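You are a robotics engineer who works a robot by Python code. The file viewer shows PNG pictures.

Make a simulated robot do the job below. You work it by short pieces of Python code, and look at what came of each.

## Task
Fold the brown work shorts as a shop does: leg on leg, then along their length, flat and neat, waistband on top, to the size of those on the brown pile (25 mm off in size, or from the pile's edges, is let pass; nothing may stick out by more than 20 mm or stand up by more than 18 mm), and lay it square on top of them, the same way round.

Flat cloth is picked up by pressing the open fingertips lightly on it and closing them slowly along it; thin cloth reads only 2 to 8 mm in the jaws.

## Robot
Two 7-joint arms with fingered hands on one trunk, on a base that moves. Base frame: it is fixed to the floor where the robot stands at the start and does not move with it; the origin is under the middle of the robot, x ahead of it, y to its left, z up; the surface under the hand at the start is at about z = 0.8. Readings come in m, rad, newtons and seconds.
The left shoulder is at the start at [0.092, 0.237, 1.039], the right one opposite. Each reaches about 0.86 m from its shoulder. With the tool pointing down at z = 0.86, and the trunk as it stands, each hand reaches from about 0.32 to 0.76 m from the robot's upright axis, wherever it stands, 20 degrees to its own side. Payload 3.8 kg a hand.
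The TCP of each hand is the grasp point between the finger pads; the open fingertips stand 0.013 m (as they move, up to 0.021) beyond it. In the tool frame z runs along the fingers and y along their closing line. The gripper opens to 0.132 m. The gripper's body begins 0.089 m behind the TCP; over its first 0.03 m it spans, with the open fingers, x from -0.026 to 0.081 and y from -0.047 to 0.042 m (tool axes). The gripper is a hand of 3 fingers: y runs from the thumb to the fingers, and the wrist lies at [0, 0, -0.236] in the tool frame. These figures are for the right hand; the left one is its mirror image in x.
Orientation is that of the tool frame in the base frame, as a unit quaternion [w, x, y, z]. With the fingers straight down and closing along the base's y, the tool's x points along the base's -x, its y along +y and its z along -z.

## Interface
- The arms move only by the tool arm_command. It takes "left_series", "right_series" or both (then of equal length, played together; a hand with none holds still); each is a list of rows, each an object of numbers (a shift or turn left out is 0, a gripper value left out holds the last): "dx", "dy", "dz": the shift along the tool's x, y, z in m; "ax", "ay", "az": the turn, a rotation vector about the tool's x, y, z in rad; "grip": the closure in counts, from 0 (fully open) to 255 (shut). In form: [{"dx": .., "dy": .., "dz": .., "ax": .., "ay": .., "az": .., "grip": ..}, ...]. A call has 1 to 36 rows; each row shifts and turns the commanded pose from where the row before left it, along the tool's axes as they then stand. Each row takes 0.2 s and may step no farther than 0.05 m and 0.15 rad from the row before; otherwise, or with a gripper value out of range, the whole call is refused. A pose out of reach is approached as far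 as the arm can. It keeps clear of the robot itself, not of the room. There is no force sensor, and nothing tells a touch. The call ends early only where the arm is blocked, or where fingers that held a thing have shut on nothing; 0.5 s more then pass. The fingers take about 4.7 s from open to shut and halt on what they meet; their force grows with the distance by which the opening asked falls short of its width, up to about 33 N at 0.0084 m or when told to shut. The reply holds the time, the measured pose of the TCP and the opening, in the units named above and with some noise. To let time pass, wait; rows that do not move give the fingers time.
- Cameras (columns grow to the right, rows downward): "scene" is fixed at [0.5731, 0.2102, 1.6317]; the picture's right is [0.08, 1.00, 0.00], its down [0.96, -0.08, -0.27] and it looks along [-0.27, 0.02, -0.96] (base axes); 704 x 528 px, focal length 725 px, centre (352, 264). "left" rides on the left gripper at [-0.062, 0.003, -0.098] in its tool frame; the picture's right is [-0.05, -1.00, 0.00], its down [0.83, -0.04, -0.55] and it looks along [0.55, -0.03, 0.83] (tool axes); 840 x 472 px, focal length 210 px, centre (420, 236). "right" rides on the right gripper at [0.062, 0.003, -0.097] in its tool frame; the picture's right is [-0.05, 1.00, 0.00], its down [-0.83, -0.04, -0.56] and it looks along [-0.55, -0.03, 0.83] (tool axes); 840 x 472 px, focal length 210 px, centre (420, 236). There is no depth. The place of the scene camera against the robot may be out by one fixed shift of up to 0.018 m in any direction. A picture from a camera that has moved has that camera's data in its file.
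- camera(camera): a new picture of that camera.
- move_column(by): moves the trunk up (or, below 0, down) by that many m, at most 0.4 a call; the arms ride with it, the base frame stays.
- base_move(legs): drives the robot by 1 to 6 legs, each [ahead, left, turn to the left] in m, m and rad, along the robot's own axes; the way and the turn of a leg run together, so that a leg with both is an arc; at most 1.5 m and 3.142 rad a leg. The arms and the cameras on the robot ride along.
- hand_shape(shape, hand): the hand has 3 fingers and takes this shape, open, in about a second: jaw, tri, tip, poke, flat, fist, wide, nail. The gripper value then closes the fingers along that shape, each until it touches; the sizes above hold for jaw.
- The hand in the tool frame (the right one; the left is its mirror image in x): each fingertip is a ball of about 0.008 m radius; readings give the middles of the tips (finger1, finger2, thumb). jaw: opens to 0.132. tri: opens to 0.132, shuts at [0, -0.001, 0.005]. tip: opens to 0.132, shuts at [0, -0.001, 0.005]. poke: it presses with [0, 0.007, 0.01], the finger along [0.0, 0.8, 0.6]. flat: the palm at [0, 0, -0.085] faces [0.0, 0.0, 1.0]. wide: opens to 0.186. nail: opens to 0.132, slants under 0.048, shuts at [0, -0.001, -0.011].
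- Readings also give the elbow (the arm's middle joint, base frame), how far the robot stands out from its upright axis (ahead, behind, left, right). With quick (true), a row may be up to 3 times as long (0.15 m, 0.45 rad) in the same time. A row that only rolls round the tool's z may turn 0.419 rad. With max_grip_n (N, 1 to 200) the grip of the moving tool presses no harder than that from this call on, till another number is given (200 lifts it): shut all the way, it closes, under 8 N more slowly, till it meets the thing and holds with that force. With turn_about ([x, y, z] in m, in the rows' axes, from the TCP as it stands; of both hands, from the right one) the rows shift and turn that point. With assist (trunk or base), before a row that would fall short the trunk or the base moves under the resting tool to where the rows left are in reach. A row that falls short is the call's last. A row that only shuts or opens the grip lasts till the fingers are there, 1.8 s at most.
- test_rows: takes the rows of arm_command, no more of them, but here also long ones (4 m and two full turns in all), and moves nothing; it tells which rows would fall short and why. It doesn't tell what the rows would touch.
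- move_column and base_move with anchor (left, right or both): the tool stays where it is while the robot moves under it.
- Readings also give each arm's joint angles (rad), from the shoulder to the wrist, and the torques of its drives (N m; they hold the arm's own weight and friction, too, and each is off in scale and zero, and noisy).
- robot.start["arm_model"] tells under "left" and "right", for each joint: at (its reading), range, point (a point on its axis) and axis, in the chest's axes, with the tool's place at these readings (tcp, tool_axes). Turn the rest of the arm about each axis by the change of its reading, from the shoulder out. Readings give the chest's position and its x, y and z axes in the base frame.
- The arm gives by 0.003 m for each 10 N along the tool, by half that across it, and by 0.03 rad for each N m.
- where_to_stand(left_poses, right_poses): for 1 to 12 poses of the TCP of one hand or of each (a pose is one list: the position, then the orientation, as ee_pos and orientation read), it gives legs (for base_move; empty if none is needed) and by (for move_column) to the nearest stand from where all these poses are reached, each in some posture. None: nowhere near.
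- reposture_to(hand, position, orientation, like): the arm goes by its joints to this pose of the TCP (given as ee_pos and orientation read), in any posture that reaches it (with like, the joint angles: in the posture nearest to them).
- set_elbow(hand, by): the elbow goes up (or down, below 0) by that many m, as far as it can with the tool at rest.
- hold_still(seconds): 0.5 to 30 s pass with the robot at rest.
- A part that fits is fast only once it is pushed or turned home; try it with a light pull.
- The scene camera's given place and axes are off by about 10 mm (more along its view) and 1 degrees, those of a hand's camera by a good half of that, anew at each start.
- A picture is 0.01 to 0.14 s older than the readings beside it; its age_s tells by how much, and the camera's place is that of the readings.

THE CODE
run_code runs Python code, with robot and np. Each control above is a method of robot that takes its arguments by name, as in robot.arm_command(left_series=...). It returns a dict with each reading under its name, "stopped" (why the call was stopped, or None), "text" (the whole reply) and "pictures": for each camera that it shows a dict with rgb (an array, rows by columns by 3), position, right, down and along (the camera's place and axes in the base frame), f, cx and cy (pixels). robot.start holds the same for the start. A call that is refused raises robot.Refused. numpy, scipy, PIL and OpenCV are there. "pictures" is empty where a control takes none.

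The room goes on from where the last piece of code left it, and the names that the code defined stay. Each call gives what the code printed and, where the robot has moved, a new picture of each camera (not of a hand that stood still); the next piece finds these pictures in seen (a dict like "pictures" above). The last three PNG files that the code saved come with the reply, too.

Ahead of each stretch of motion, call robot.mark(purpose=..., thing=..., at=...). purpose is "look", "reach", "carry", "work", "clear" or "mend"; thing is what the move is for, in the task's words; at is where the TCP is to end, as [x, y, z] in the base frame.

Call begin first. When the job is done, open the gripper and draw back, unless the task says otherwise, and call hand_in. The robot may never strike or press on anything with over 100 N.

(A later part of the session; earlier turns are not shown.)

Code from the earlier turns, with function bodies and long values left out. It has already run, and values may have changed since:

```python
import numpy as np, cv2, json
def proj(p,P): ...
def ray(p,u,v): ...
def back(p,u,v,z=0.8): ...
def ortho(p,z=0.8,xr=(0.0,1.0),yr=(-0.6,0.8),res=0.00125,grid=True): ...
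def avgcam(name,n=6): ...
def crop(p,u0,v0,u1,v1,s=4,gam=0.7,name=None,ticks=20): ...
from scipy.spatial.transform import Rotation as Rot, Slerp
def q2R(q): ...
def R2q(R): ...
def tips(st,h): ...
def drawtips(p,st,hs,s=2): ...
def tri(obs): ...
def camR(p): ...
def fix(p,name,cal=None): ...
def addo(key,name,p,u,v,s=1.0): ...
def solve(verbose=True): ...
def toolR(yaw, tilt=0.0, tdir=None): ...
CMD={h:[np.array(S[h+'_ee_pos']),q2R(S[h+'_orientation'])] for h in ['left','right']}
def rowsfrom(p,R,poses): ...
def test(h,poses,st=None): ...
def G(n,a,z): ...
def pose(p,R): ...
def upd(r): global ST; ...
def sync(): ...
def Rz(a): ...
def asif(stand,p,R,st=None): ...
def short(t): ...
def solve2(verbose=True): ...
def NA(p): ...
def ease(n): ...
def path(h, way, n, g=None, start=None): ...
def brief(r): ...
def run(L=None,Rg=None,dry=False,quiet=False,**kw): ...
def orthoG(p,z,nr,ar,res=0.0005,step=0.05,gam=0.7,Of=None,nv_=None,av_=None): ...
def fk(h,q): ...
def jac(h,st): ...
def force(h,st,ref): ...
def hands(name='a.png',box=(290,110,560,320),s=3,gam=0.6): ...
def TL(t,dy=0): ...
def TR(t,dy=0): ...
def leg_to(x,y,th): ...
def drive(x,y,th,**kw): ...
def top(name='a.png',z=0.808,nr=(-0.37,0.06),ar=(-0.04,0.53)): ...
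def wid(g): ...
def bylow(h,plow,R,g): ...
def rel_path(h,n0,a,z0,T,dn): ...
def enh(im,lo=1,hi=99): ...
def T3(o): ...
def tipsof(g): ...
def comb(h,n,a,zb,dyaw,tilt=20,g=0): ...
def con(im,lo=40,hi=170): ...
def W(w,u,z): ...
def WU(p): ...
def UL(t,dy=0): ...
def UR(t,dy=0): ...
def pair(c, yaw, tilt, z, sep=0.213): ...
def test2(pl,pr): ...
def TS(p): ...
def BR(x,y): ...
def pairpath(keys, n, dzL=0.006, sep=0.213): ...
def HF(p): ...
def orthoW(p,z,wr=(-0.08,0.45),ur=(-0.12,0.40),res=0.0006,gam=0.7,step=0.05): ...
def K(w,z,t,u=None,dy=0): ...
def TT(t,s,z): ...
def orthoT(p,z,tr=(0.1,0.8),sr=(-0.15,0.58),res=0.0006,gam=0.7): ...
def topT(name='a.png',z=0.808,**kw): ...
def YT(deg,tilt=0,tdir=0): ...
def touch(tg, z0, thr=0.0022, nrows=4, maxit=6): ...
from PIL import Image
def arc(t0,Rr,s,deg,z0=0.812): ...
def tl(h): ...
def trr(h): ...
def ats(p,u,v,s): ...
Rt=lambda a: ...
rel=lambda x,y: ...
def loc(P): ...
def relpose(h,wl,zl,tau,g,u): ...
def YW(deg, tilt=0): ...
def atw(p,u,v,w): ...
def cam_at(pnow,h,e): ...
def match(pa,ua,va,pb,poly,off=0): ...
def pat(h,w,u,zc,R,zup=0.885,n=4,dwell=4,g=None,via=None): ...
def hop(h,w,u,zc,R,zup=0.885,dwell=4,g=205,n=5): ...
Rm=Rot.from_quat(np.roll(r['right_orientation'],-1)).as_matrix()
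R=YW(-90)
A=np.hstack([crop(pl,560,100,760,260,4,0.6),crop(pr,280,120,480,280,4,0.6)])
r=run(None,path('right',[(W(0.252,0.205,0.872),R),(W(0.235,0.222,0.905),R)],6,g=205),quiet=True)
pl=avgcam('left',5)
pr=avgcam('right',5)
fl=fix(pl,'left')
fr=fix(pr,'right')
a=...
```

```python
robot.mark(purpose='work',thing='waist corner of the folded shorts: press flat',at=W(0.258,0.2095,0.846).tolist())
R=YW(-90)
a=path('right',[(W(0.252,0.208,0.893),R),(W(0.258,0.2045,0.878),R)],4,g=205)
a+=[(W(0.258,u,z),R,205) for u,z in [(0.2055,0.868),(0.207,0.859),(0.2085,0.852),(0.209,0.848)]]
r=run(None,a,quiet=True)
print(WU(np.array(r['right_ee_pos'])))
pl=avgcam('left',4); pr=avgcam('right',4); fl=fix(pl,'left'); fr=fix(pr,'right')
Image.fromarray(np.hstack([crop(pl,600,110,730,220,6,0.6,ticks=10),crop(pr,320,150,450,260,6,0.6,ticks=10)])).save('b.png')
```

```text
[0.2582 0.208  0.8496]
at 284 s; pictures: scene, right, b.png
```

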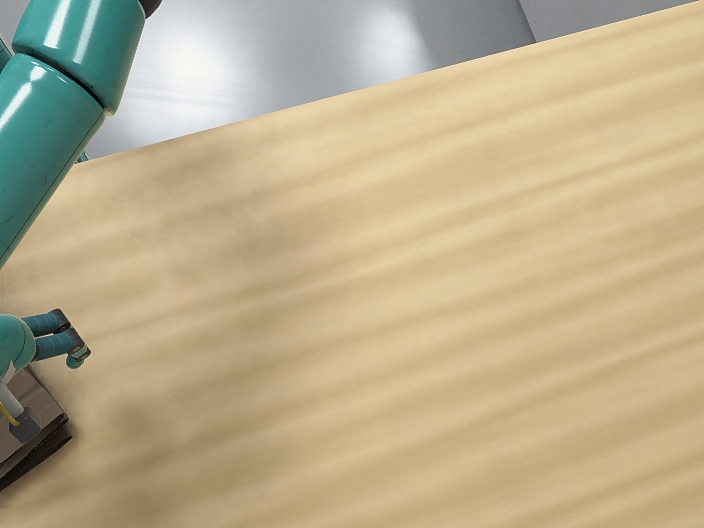

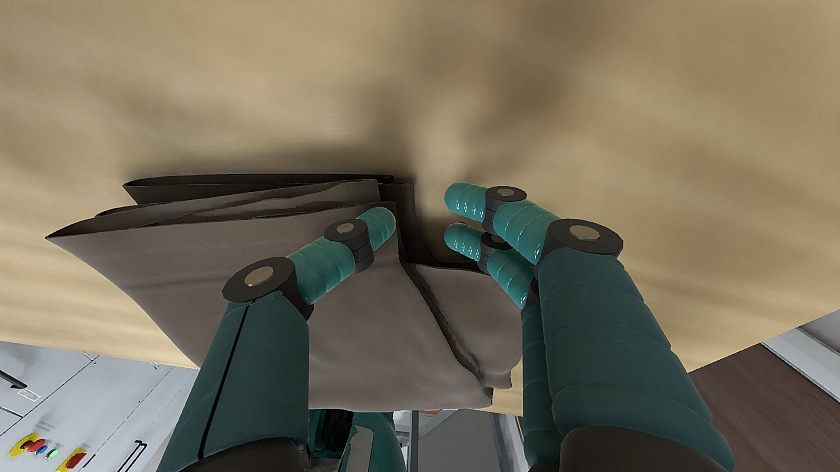

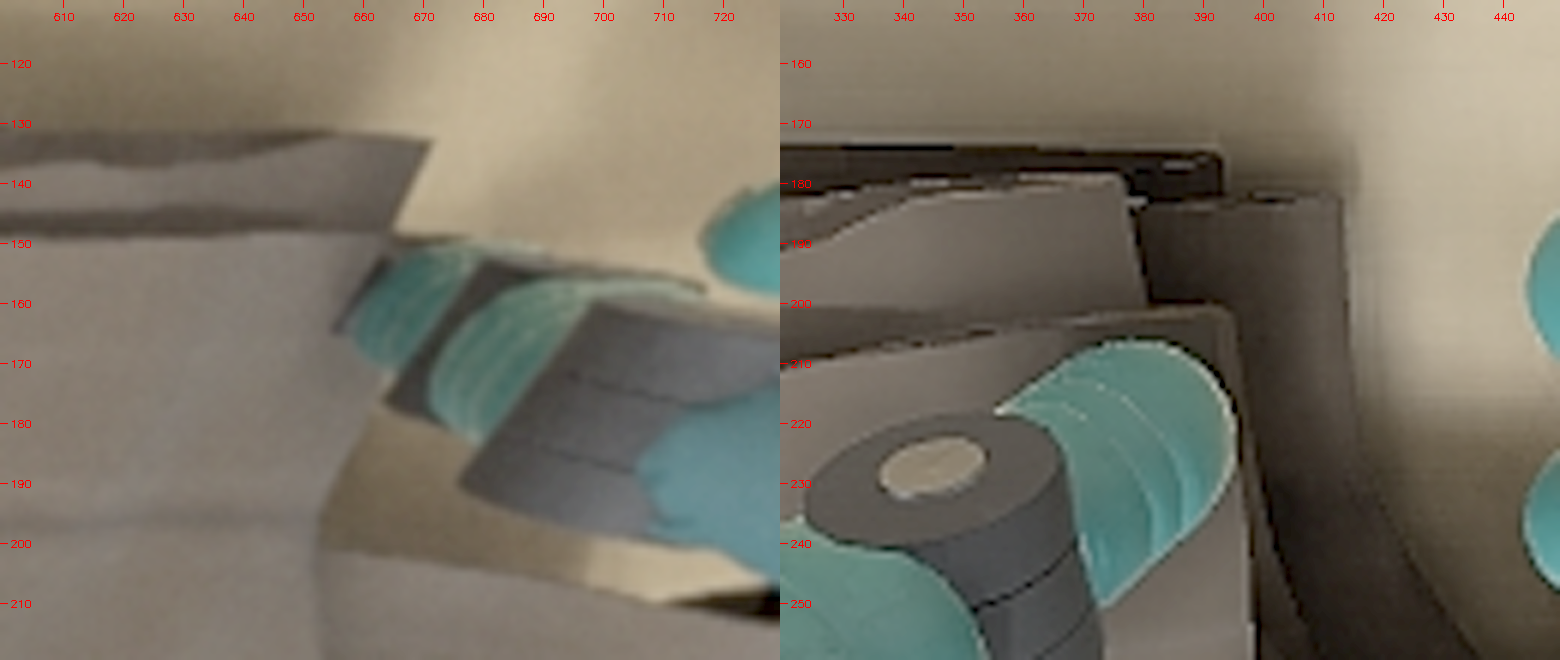

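```python
R=YW(-90)
a=[(W(0.258,u,z),R,205) for u,z in [(0.2105,0.847),(0.212,0.8465),(0.2135,0.846)]]+[(W(0.258,0.2135,0.846),R,205)]*7
r=run(None,a,quiet=True); print(WU(np.array(r['right_ee_pos'])))
pl=avgcam('left',2); pr=avgcam('right',2)
A=np.hstack([crop(pl,560,100,760,260,4,0.6),crop(pr,280,120,480,280,4,0.6)])
robot.mark(purpose='clear',thing='waist corner of the folded shorts',at=W(0.225,0.26,0.925).tolist())
a=[(W(0.258,0.2135,z),R,205) for z in [0.851,0.862]]
a+=path('right',[(W(0.252,0.222,0.89),R),(W(0.225,0.26,0.925),R)],5,g=(205,150),start=(a[-1][0],R))
r=run(None,a,quiet=True)
pl=avgcam('left',5); pr=avgcam('right',5); fl=fix(pl,'left'); fr=fix(pr,'right')
Image.fromarray(np.vstack([A,np.hstack([crop(pl,560,100,760,260,4,0.6),crop(pr,230,80,430,240,4,0.6)])])).save('b.png')
```

```text
[0.2586 0.2114 0.8497]
at 288 s; pictures: scene, right, b.png
```

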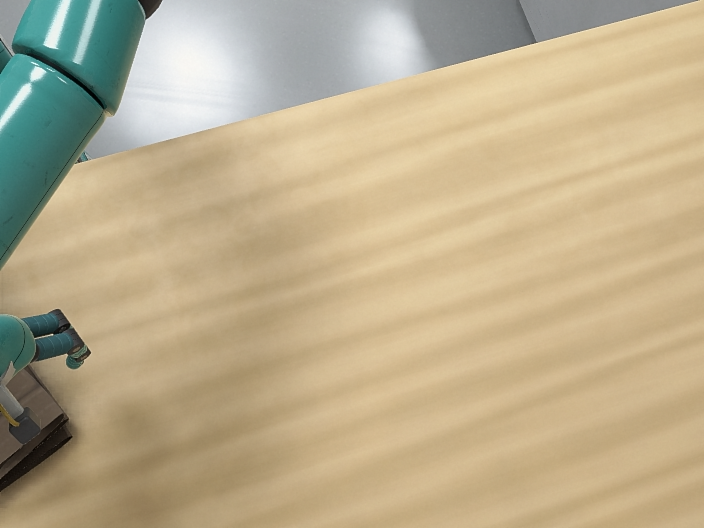

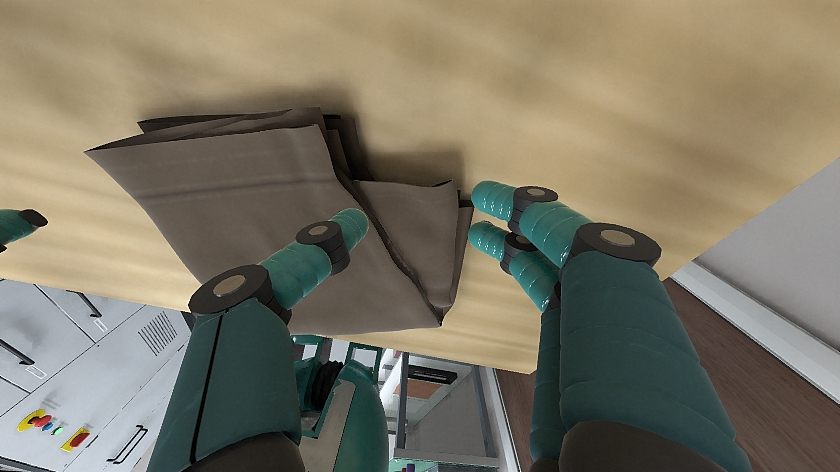

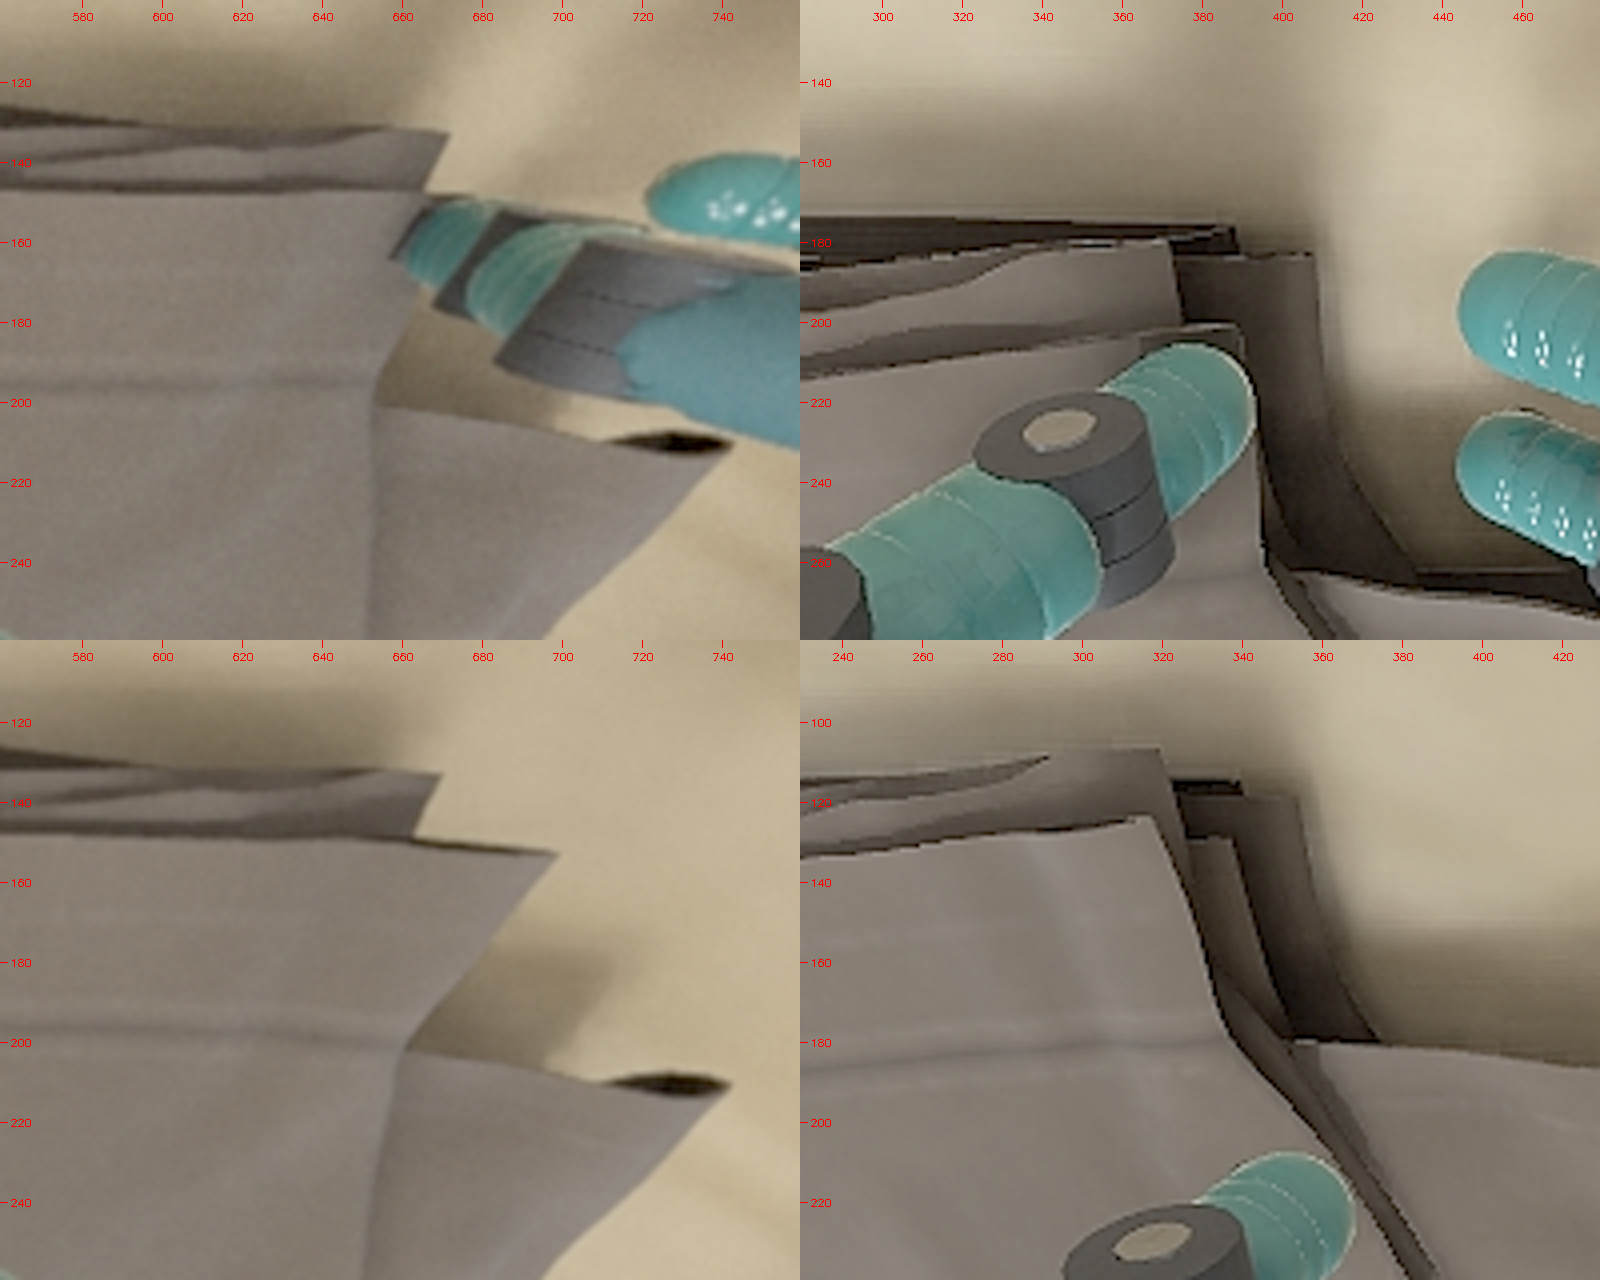

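```python
for nm,a,b in [('corner',(699.5,152.3),(317,123.3)),('band',(661,201),(337,178)),('L',(670.5,132.5),(319.5,106.5)),('hem',(743,210.5),(456,178.5)),('centre',(435,147),(84,152))]:
    X,res=tri([(fl,*a),(fr,*b)]); print(nm,WU(X),res)
Image.fromarray(np.hstack([orthoW(fl,0.85,res=0.0006,wr=(-0.06,0.33),ur=(-0.06,0.36)),orthoW(fr,0.85,res=0.0006,wr=(-0.06,0.33),ur=(-0.06,0.36))])).save('a.png')
crop(fr,70,90,490,350,4,0.55,'b.png',ticks=20)
FR_prev=fr; FL_prev=fl
```

```text
corner [0.2675 0.1913 0.8568] [[1.9, -2.9], [0.7, 3.3]]
band [0.2273 0.1925 0.8537] [[1.3, -3.3], [0.4, 3.6]]
L [0.2772 0.1862 0.8327] [[1.4, -2.1], [0.6, 2.5]]
hem [0.2174 0.2894 0.844 ] [[1.6, -3.3], [-0.2, 3.8]]
centre [ 0.2596 -0.0075  0.8447] [[0.1, -1.3], [0.8, 1.3]]
at 288 s; pictures: a.png, b.png
```

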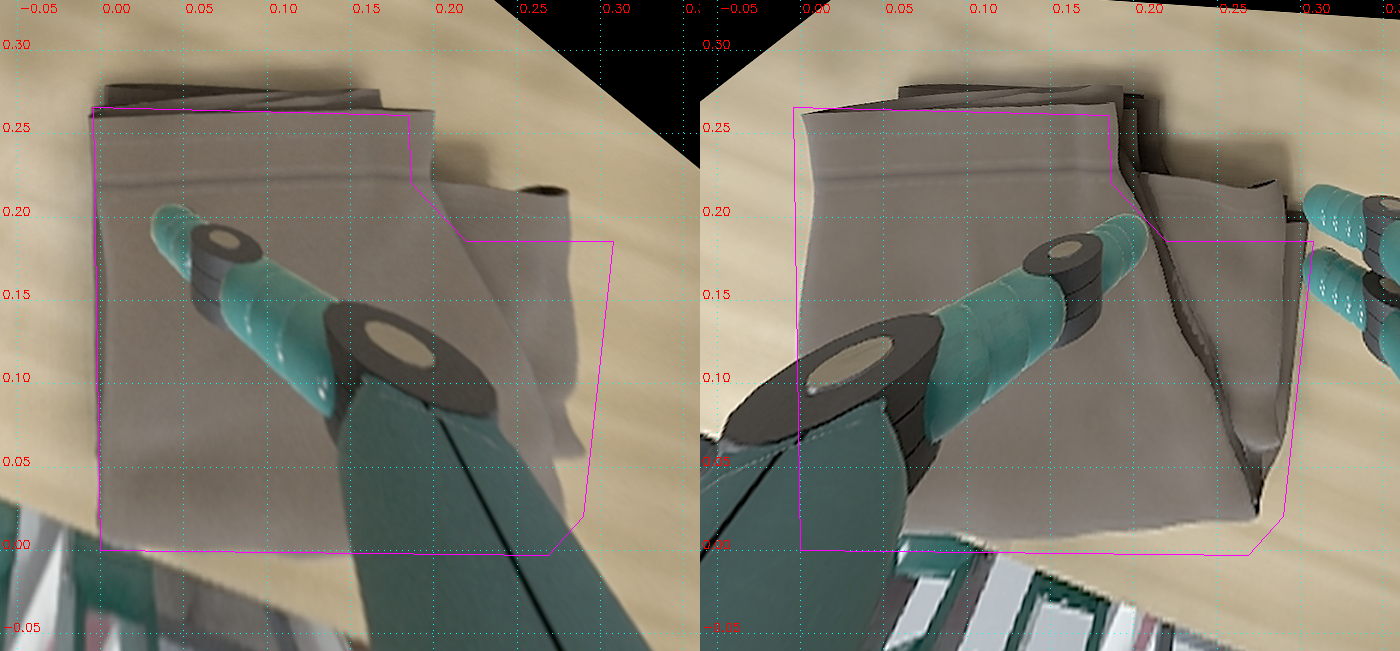

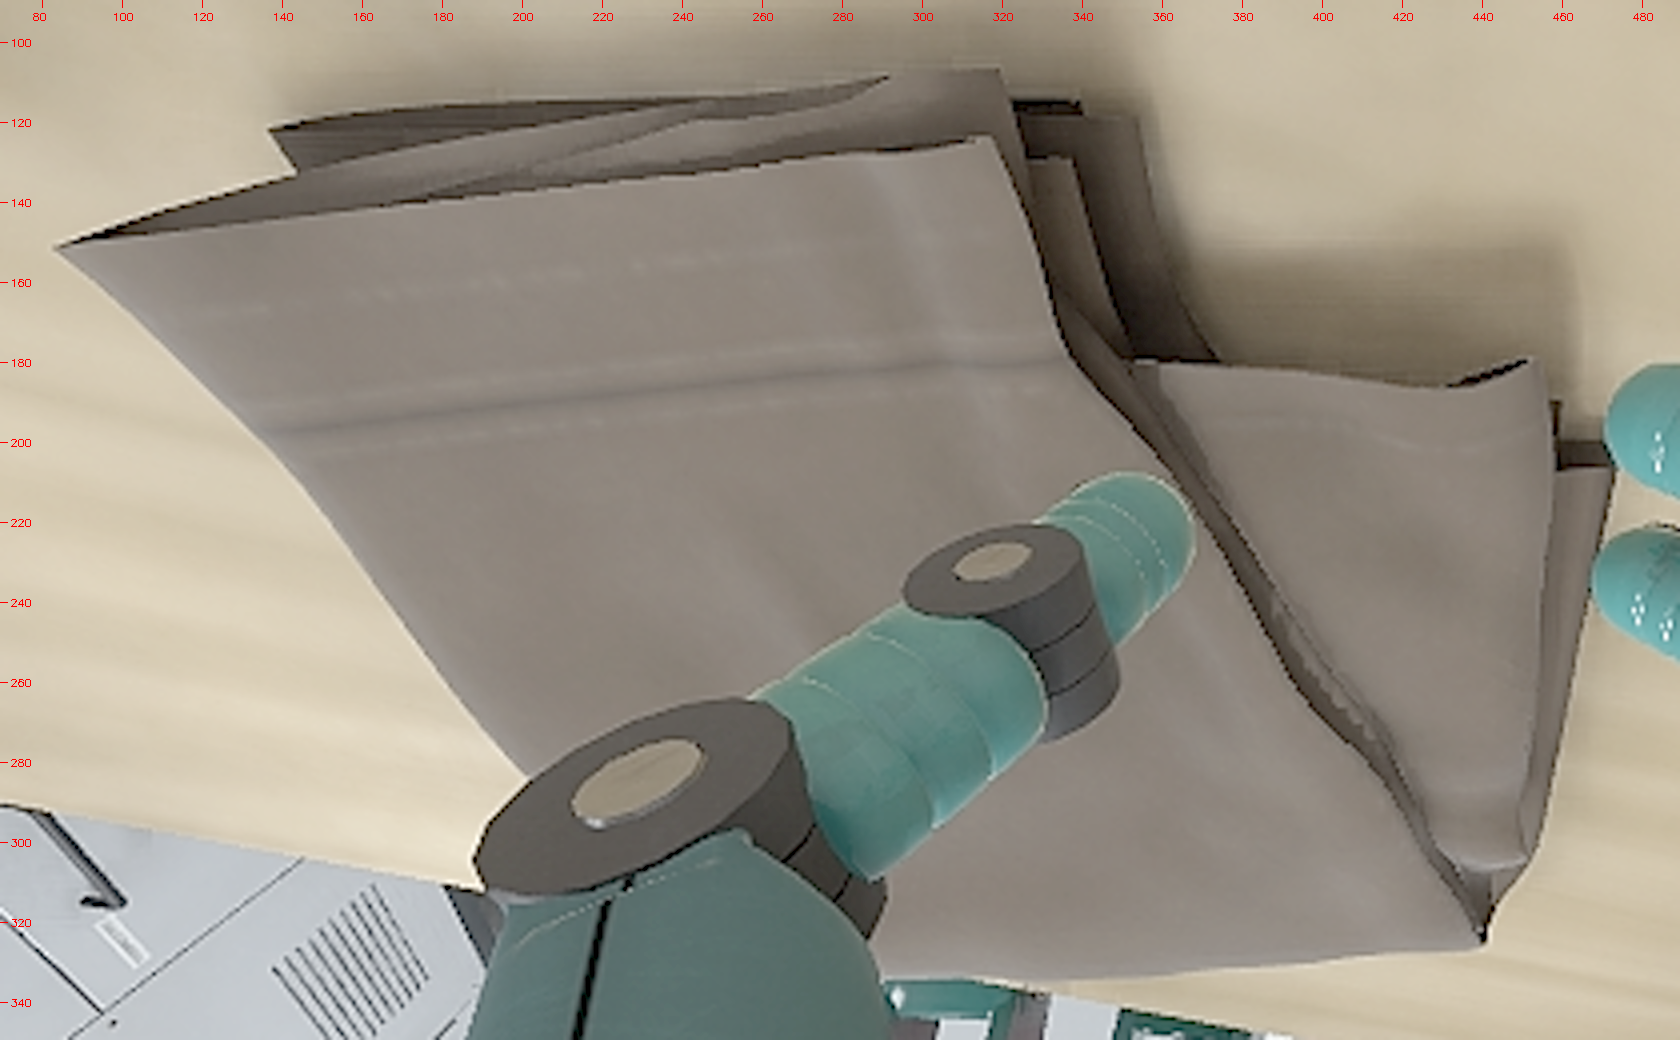

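```python
Lp=path('left',[(W(0.14,-0.10,0.955),YW(90)),(W(0.035,-0.14,0.965),YW(90))],9,g=(139,0))
Rp=path('right',[(W(0.14,0.345,0.955),YW(-90)),(W(0.035,0.40,0.965),YW(-90))],9,g=(150,0))
run(Lp,Rp,dry=True)
```

```text
every row is in reach
left fingertips at the last pose, as now bent (base frame): [[0.231, -0.059, 0.96], [0.211, -0.073, 0.96], [0.265, -0.129, 0.961]]
right fingertips at the last pose, as now bent (base frame): [[0.578, -0.565, 0.96], [0.558, -0.578, 0.96], [0.528, -0.513, 0.961]]
at 288 s; pictures: scene
```

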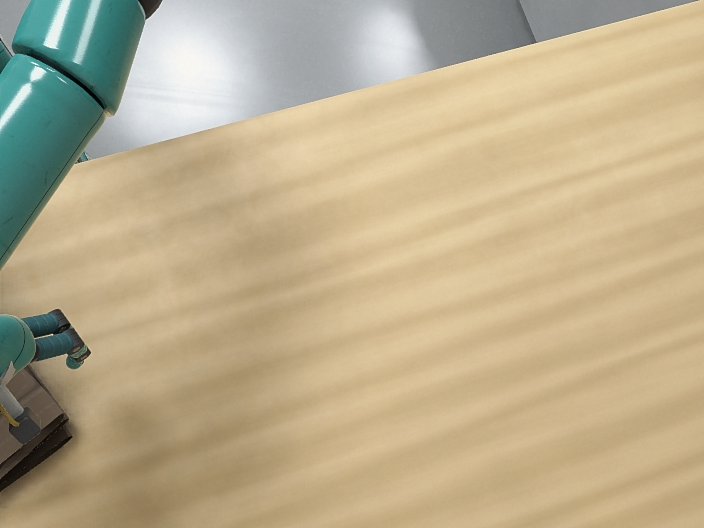

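```python
robot.mark(purpose='clear',thing='folded shorts on the pile',at=W(0.035,0.40,0.965).tolist())
r=run(Lp,Rp)
pl=avgcam('left',6); pr=avgcam('right',6); fl=fix(pl,'left'); fr=fix(pr,'right')
Image.fromarray(np.hstack([crop(fl,480,0,840,260,2.5,0.55),crop(fr,0,0,360,260,2.5,0.55)])).save('b.png')
Image.fromarray(np.hstack([orthoW(fl,0.85,res=0.0006,wr=(-0.06,0.33),ur=(-0.06,0.36)),orthoW(fr,0.85,res=0.0006,wr=(-0.06,0.33),ur=(-0.06,0.36))])).save('a.png')
```

```text
t=290.4 stopped=None base=[-0.0056, -0.3903, 0.384] chest=[0.0052, -0.3826, 1.1482]
 left p=[0.243, -0.0969, 0.9653] err=[0.9 0.5 0.3] rot=[-0.001  0.004 -0.004] w=0.1319 tips=[[-0.0122, 0.0744, 0.0056], [0.0123, 0.074, 0.0045], [0.0, -0.0753, 0.0041]]
    q=[1.691, 1.281, -1.164, 2.351, -1.4, 1.543, 0.099] tq=[11.68, 3.8, 6.04, -0.96, 0.08, 0.09, -0.04] elbow=[0.076, 0.1501, 1.2048]
 right p=[0.548, -0.5425, 0.9638] err=[ 0.1 -0.1 -1.2] rot=[ 0.003  0.005 -0.001] w=0.1316 tips=[[0.0115, 0.0732, 0.005], [-0.0116, 0.0737, 0.0052], [0.0003, -0.0749, 0.0033]]
    q=[1.726, 1.571, -1.403, 1.866, -1.36, 1.449, -1.117] tq=[10.98, 5.16, 6.23, -1.11, 0.36, 0.04, 0.17] elbow=[0.378, -0.7871, 1.2299]
at 290 s; pictures: scene, right, left, b.png, a.png
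```

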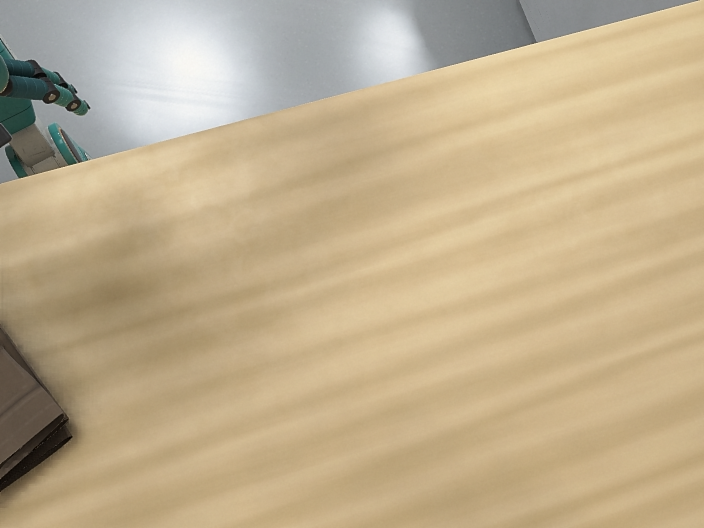

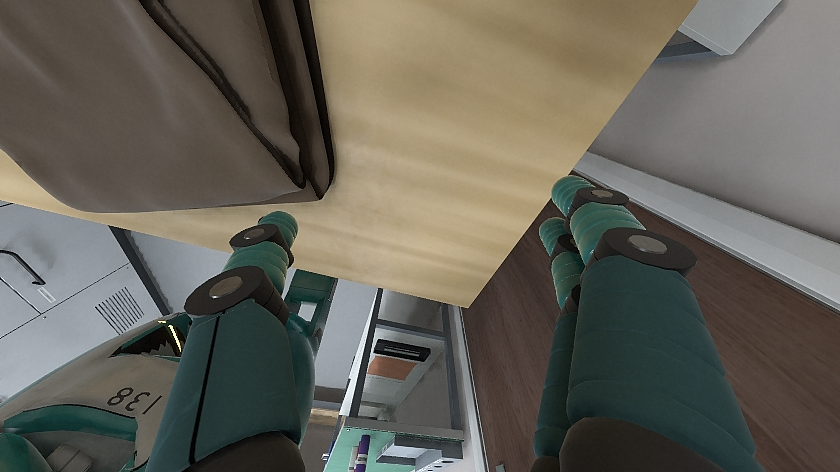

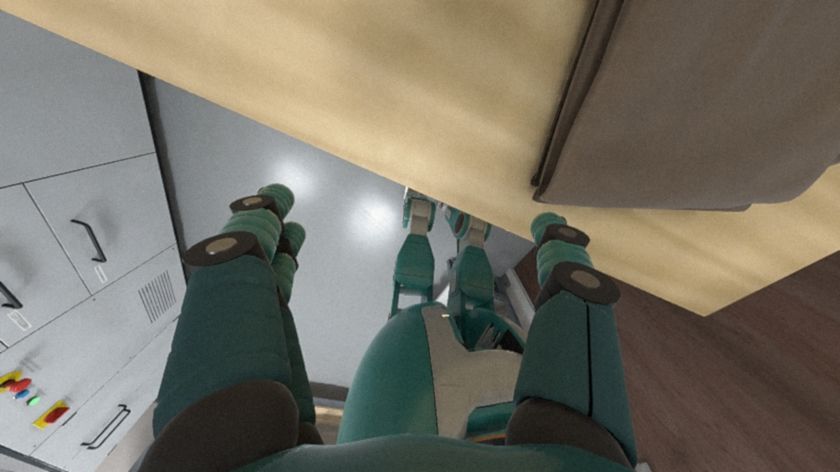

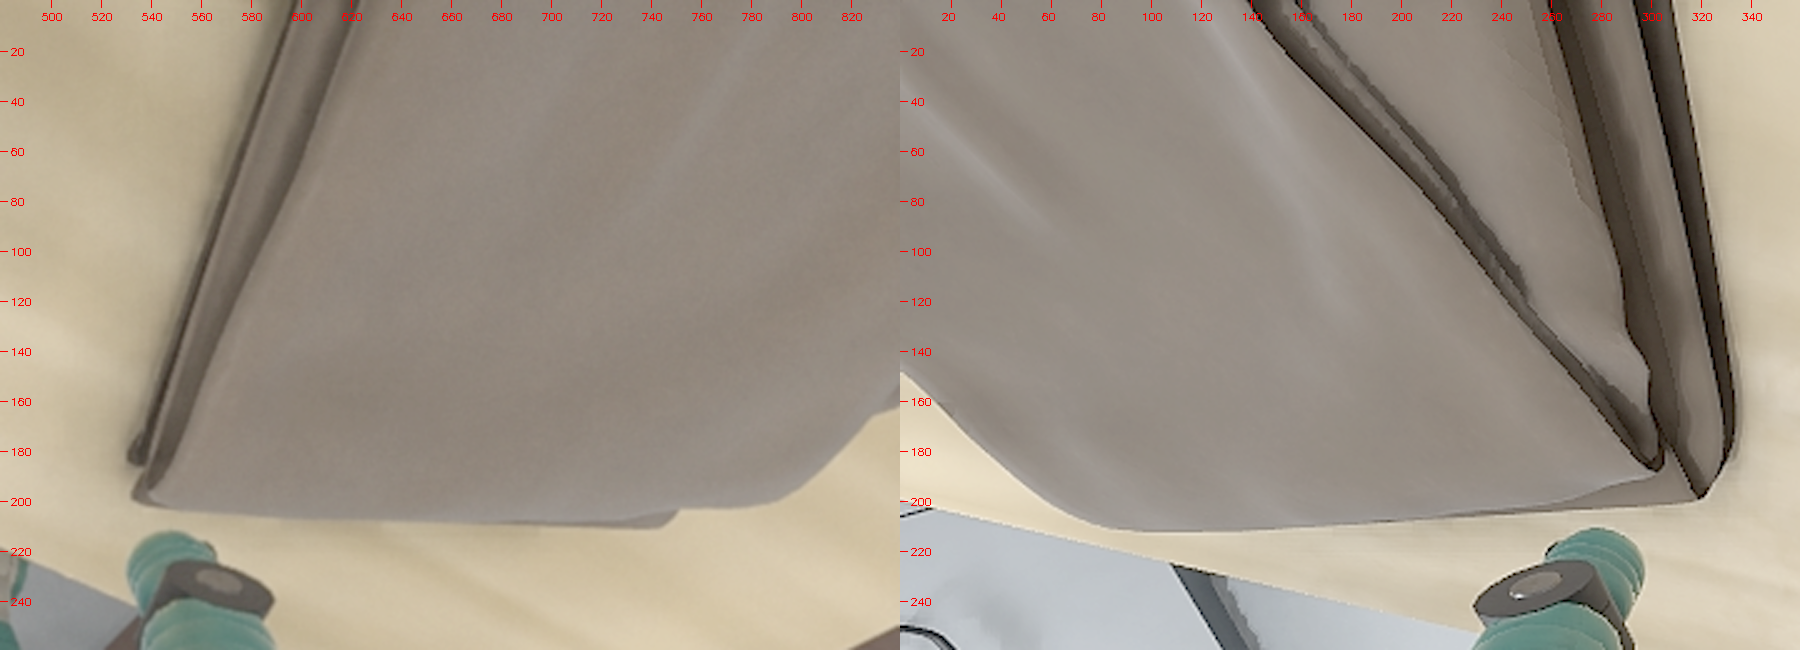

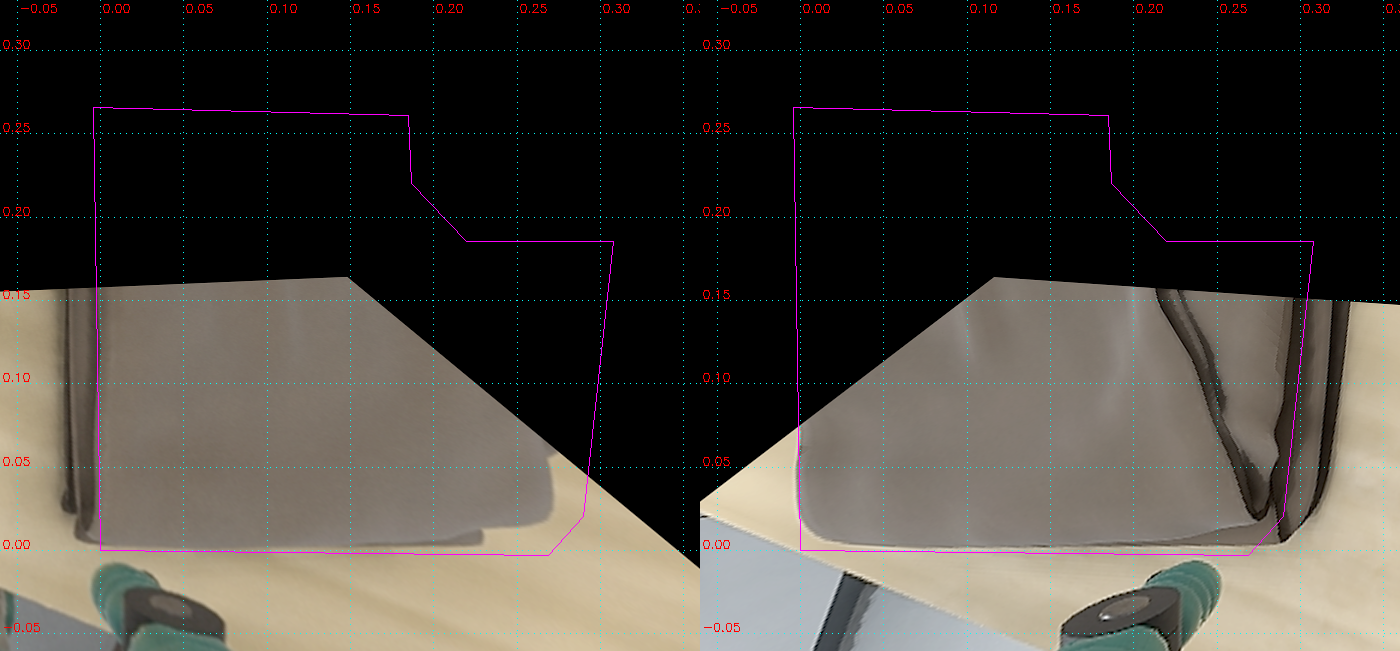

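```python
robot.mark(purpose='clear',thing='folded shorts on the pile',at=W(0.045,0.42,1.04).tolist())
Lp=path('left',[(W(0.045,-0.16,1.04),YW(90))],4,g=0)
Rp=path('right',[(W(0.045,0.42,1.04),YW(-90))],4,g=0)
t=robot.test_rows(left_series=rowsfrom(*CMD['left'],Lp),right_series=rowsfrom(*CMD['right'],Rp))['text']; print(t[:200])
if 'every row is in reach' in t:
    r=run(Lp,Rp)
pl=avgcam('left',6); pr=avgcam('right',6); fl=fix(pl,'left'); fr=fix(pr,'right')
Image.fromarray(np.hstack([orthoW(fl,0.85,res=0.0006,wr=(-0.06,0.33),ur=(-0.06,0.36)),orthoW(fr,0.85,res=0.0006,wr=(-0.06,0.33),ur=(-0.06,0.36))])).save('a.png')
s=avgcam('scene',8); crop(s,0,300,120,510,5,0.55,'c.png',ticks=20)
```

```text
every row is in reach
left fingertips at the last pose, as now bent (base frame): [[0.208, -0.007, 1.035], [0.188, -0.021, 1.035], [0.282, -0.137, 1.036]]
right fingertips at the last pose, as now ben
t=291.6 stopped=None base=[-0.0056, -0.3903, 0.384] chest=[0.0035, -0.3832, 1.1506]
 left p=[0.2399, -0.0751, 1.0405] err=[0.9 0.2 0.5] rot=[-0.004  0.005 -0.004] w=0.1319 tips=[[-0.0122, 0.0744, 0.0056], [0.0123, 0.074, 0.0045], [0.0, -0.0753, 0.0041]]
    q=[1.789, 1.37, -1.058, 2.272, -1.201, 1.66, -0.01] tq=[11.04, 3.45, 5.96, -1.74, -0.03, 0.09, 0.03] elbow=[0.049, 0.152, 1.2399]
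 right p=[0.5676, -0.5533, 1.0395] err=[ 0.1 -0.  -0.5] rot=[ 0.002  0.007 -0.001] w=0.1316 tips=[[0.0115, 0.0732, 0.005], [-0.0116, 0.0737, 0.0052], [0.0003, -0.0749, 0.0033]]
    q=[1.838, 1.564, -1.356, 1.719, -1.286, 1.628, -1.208] tq=[11.44, 3.91, 6.24, -1.59, 0.14, -0.03, 0.16] elbow=[0.3759, -0.7811, 1.251]
at 292 s; pictures: scene, right, left, a.png, c.png
```

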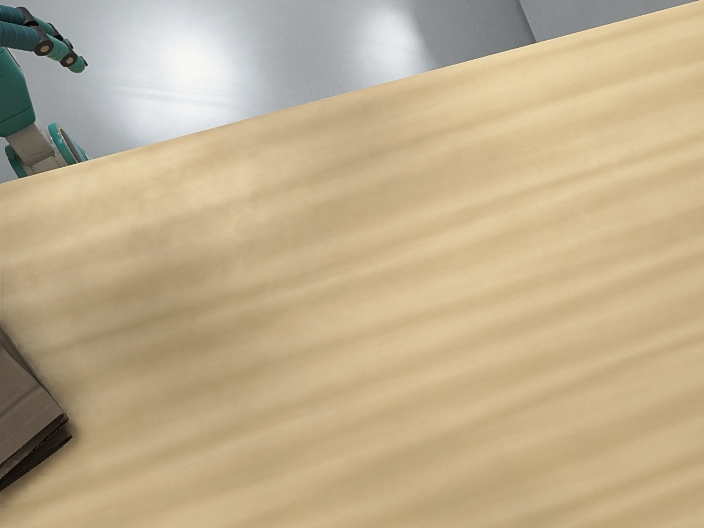

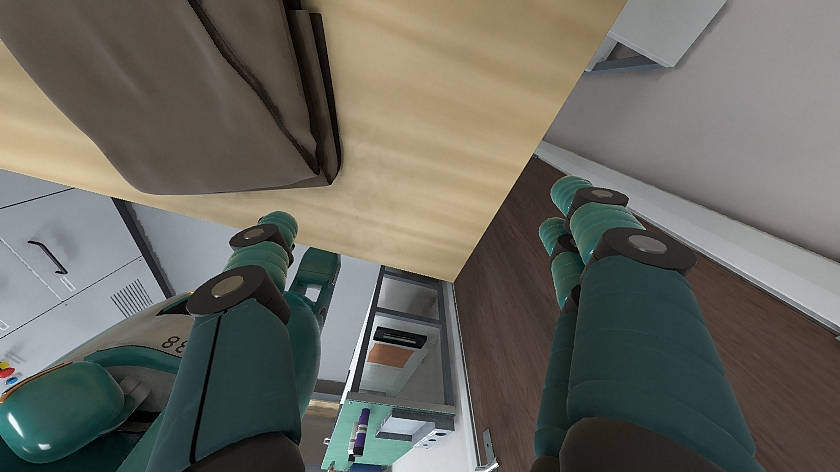

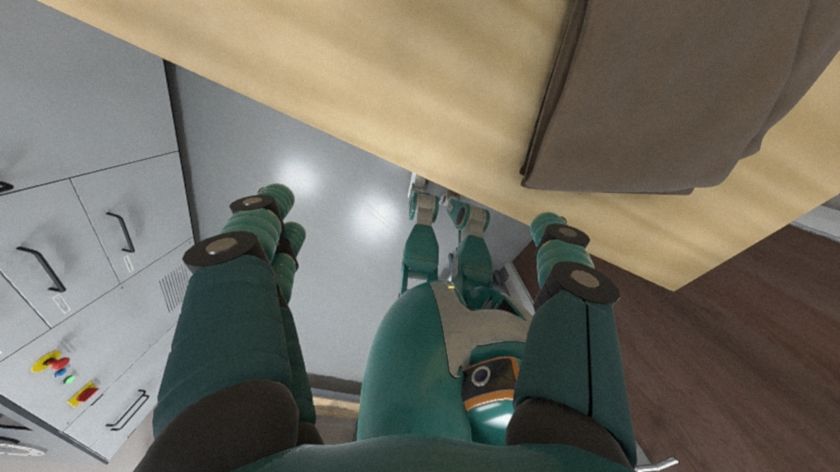

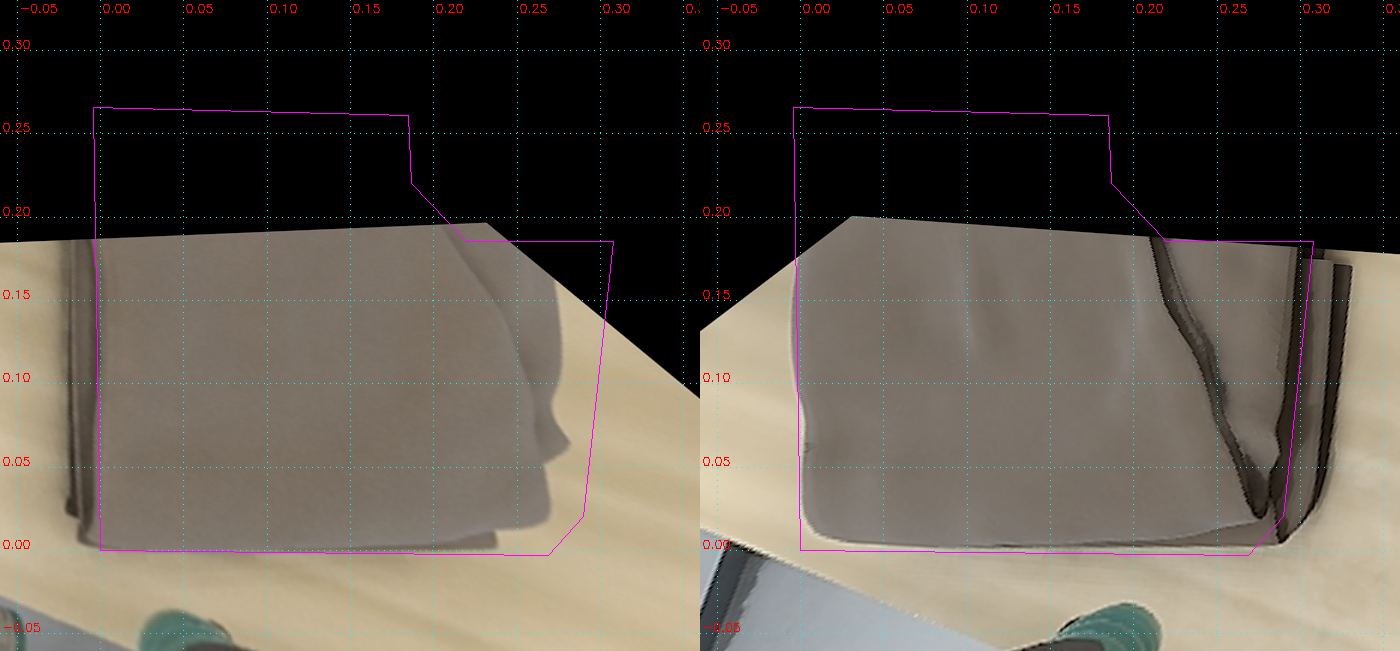

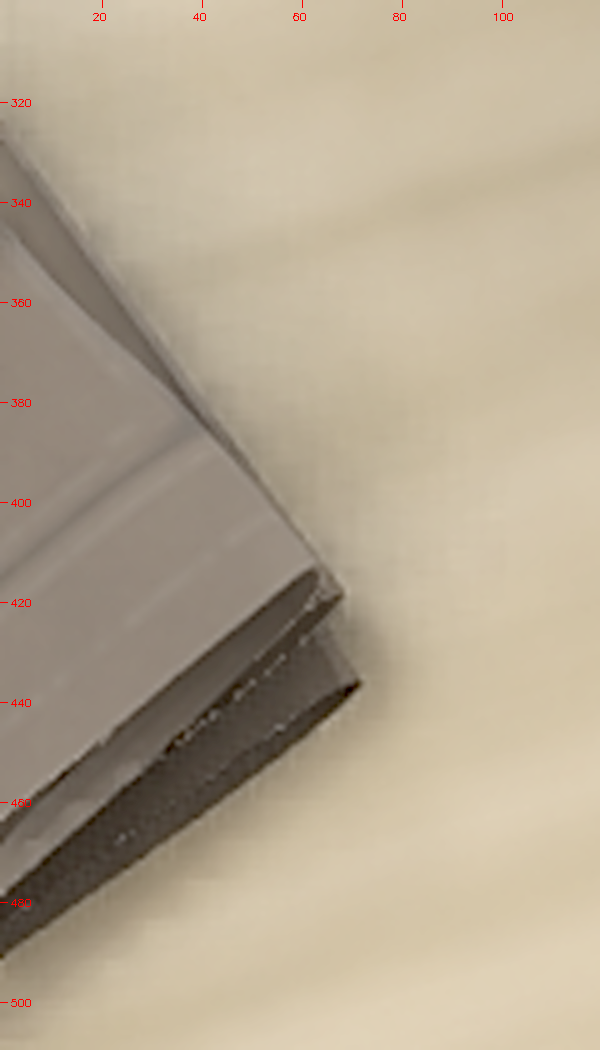

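Request:
hand_in()

```text
Handed in.
```

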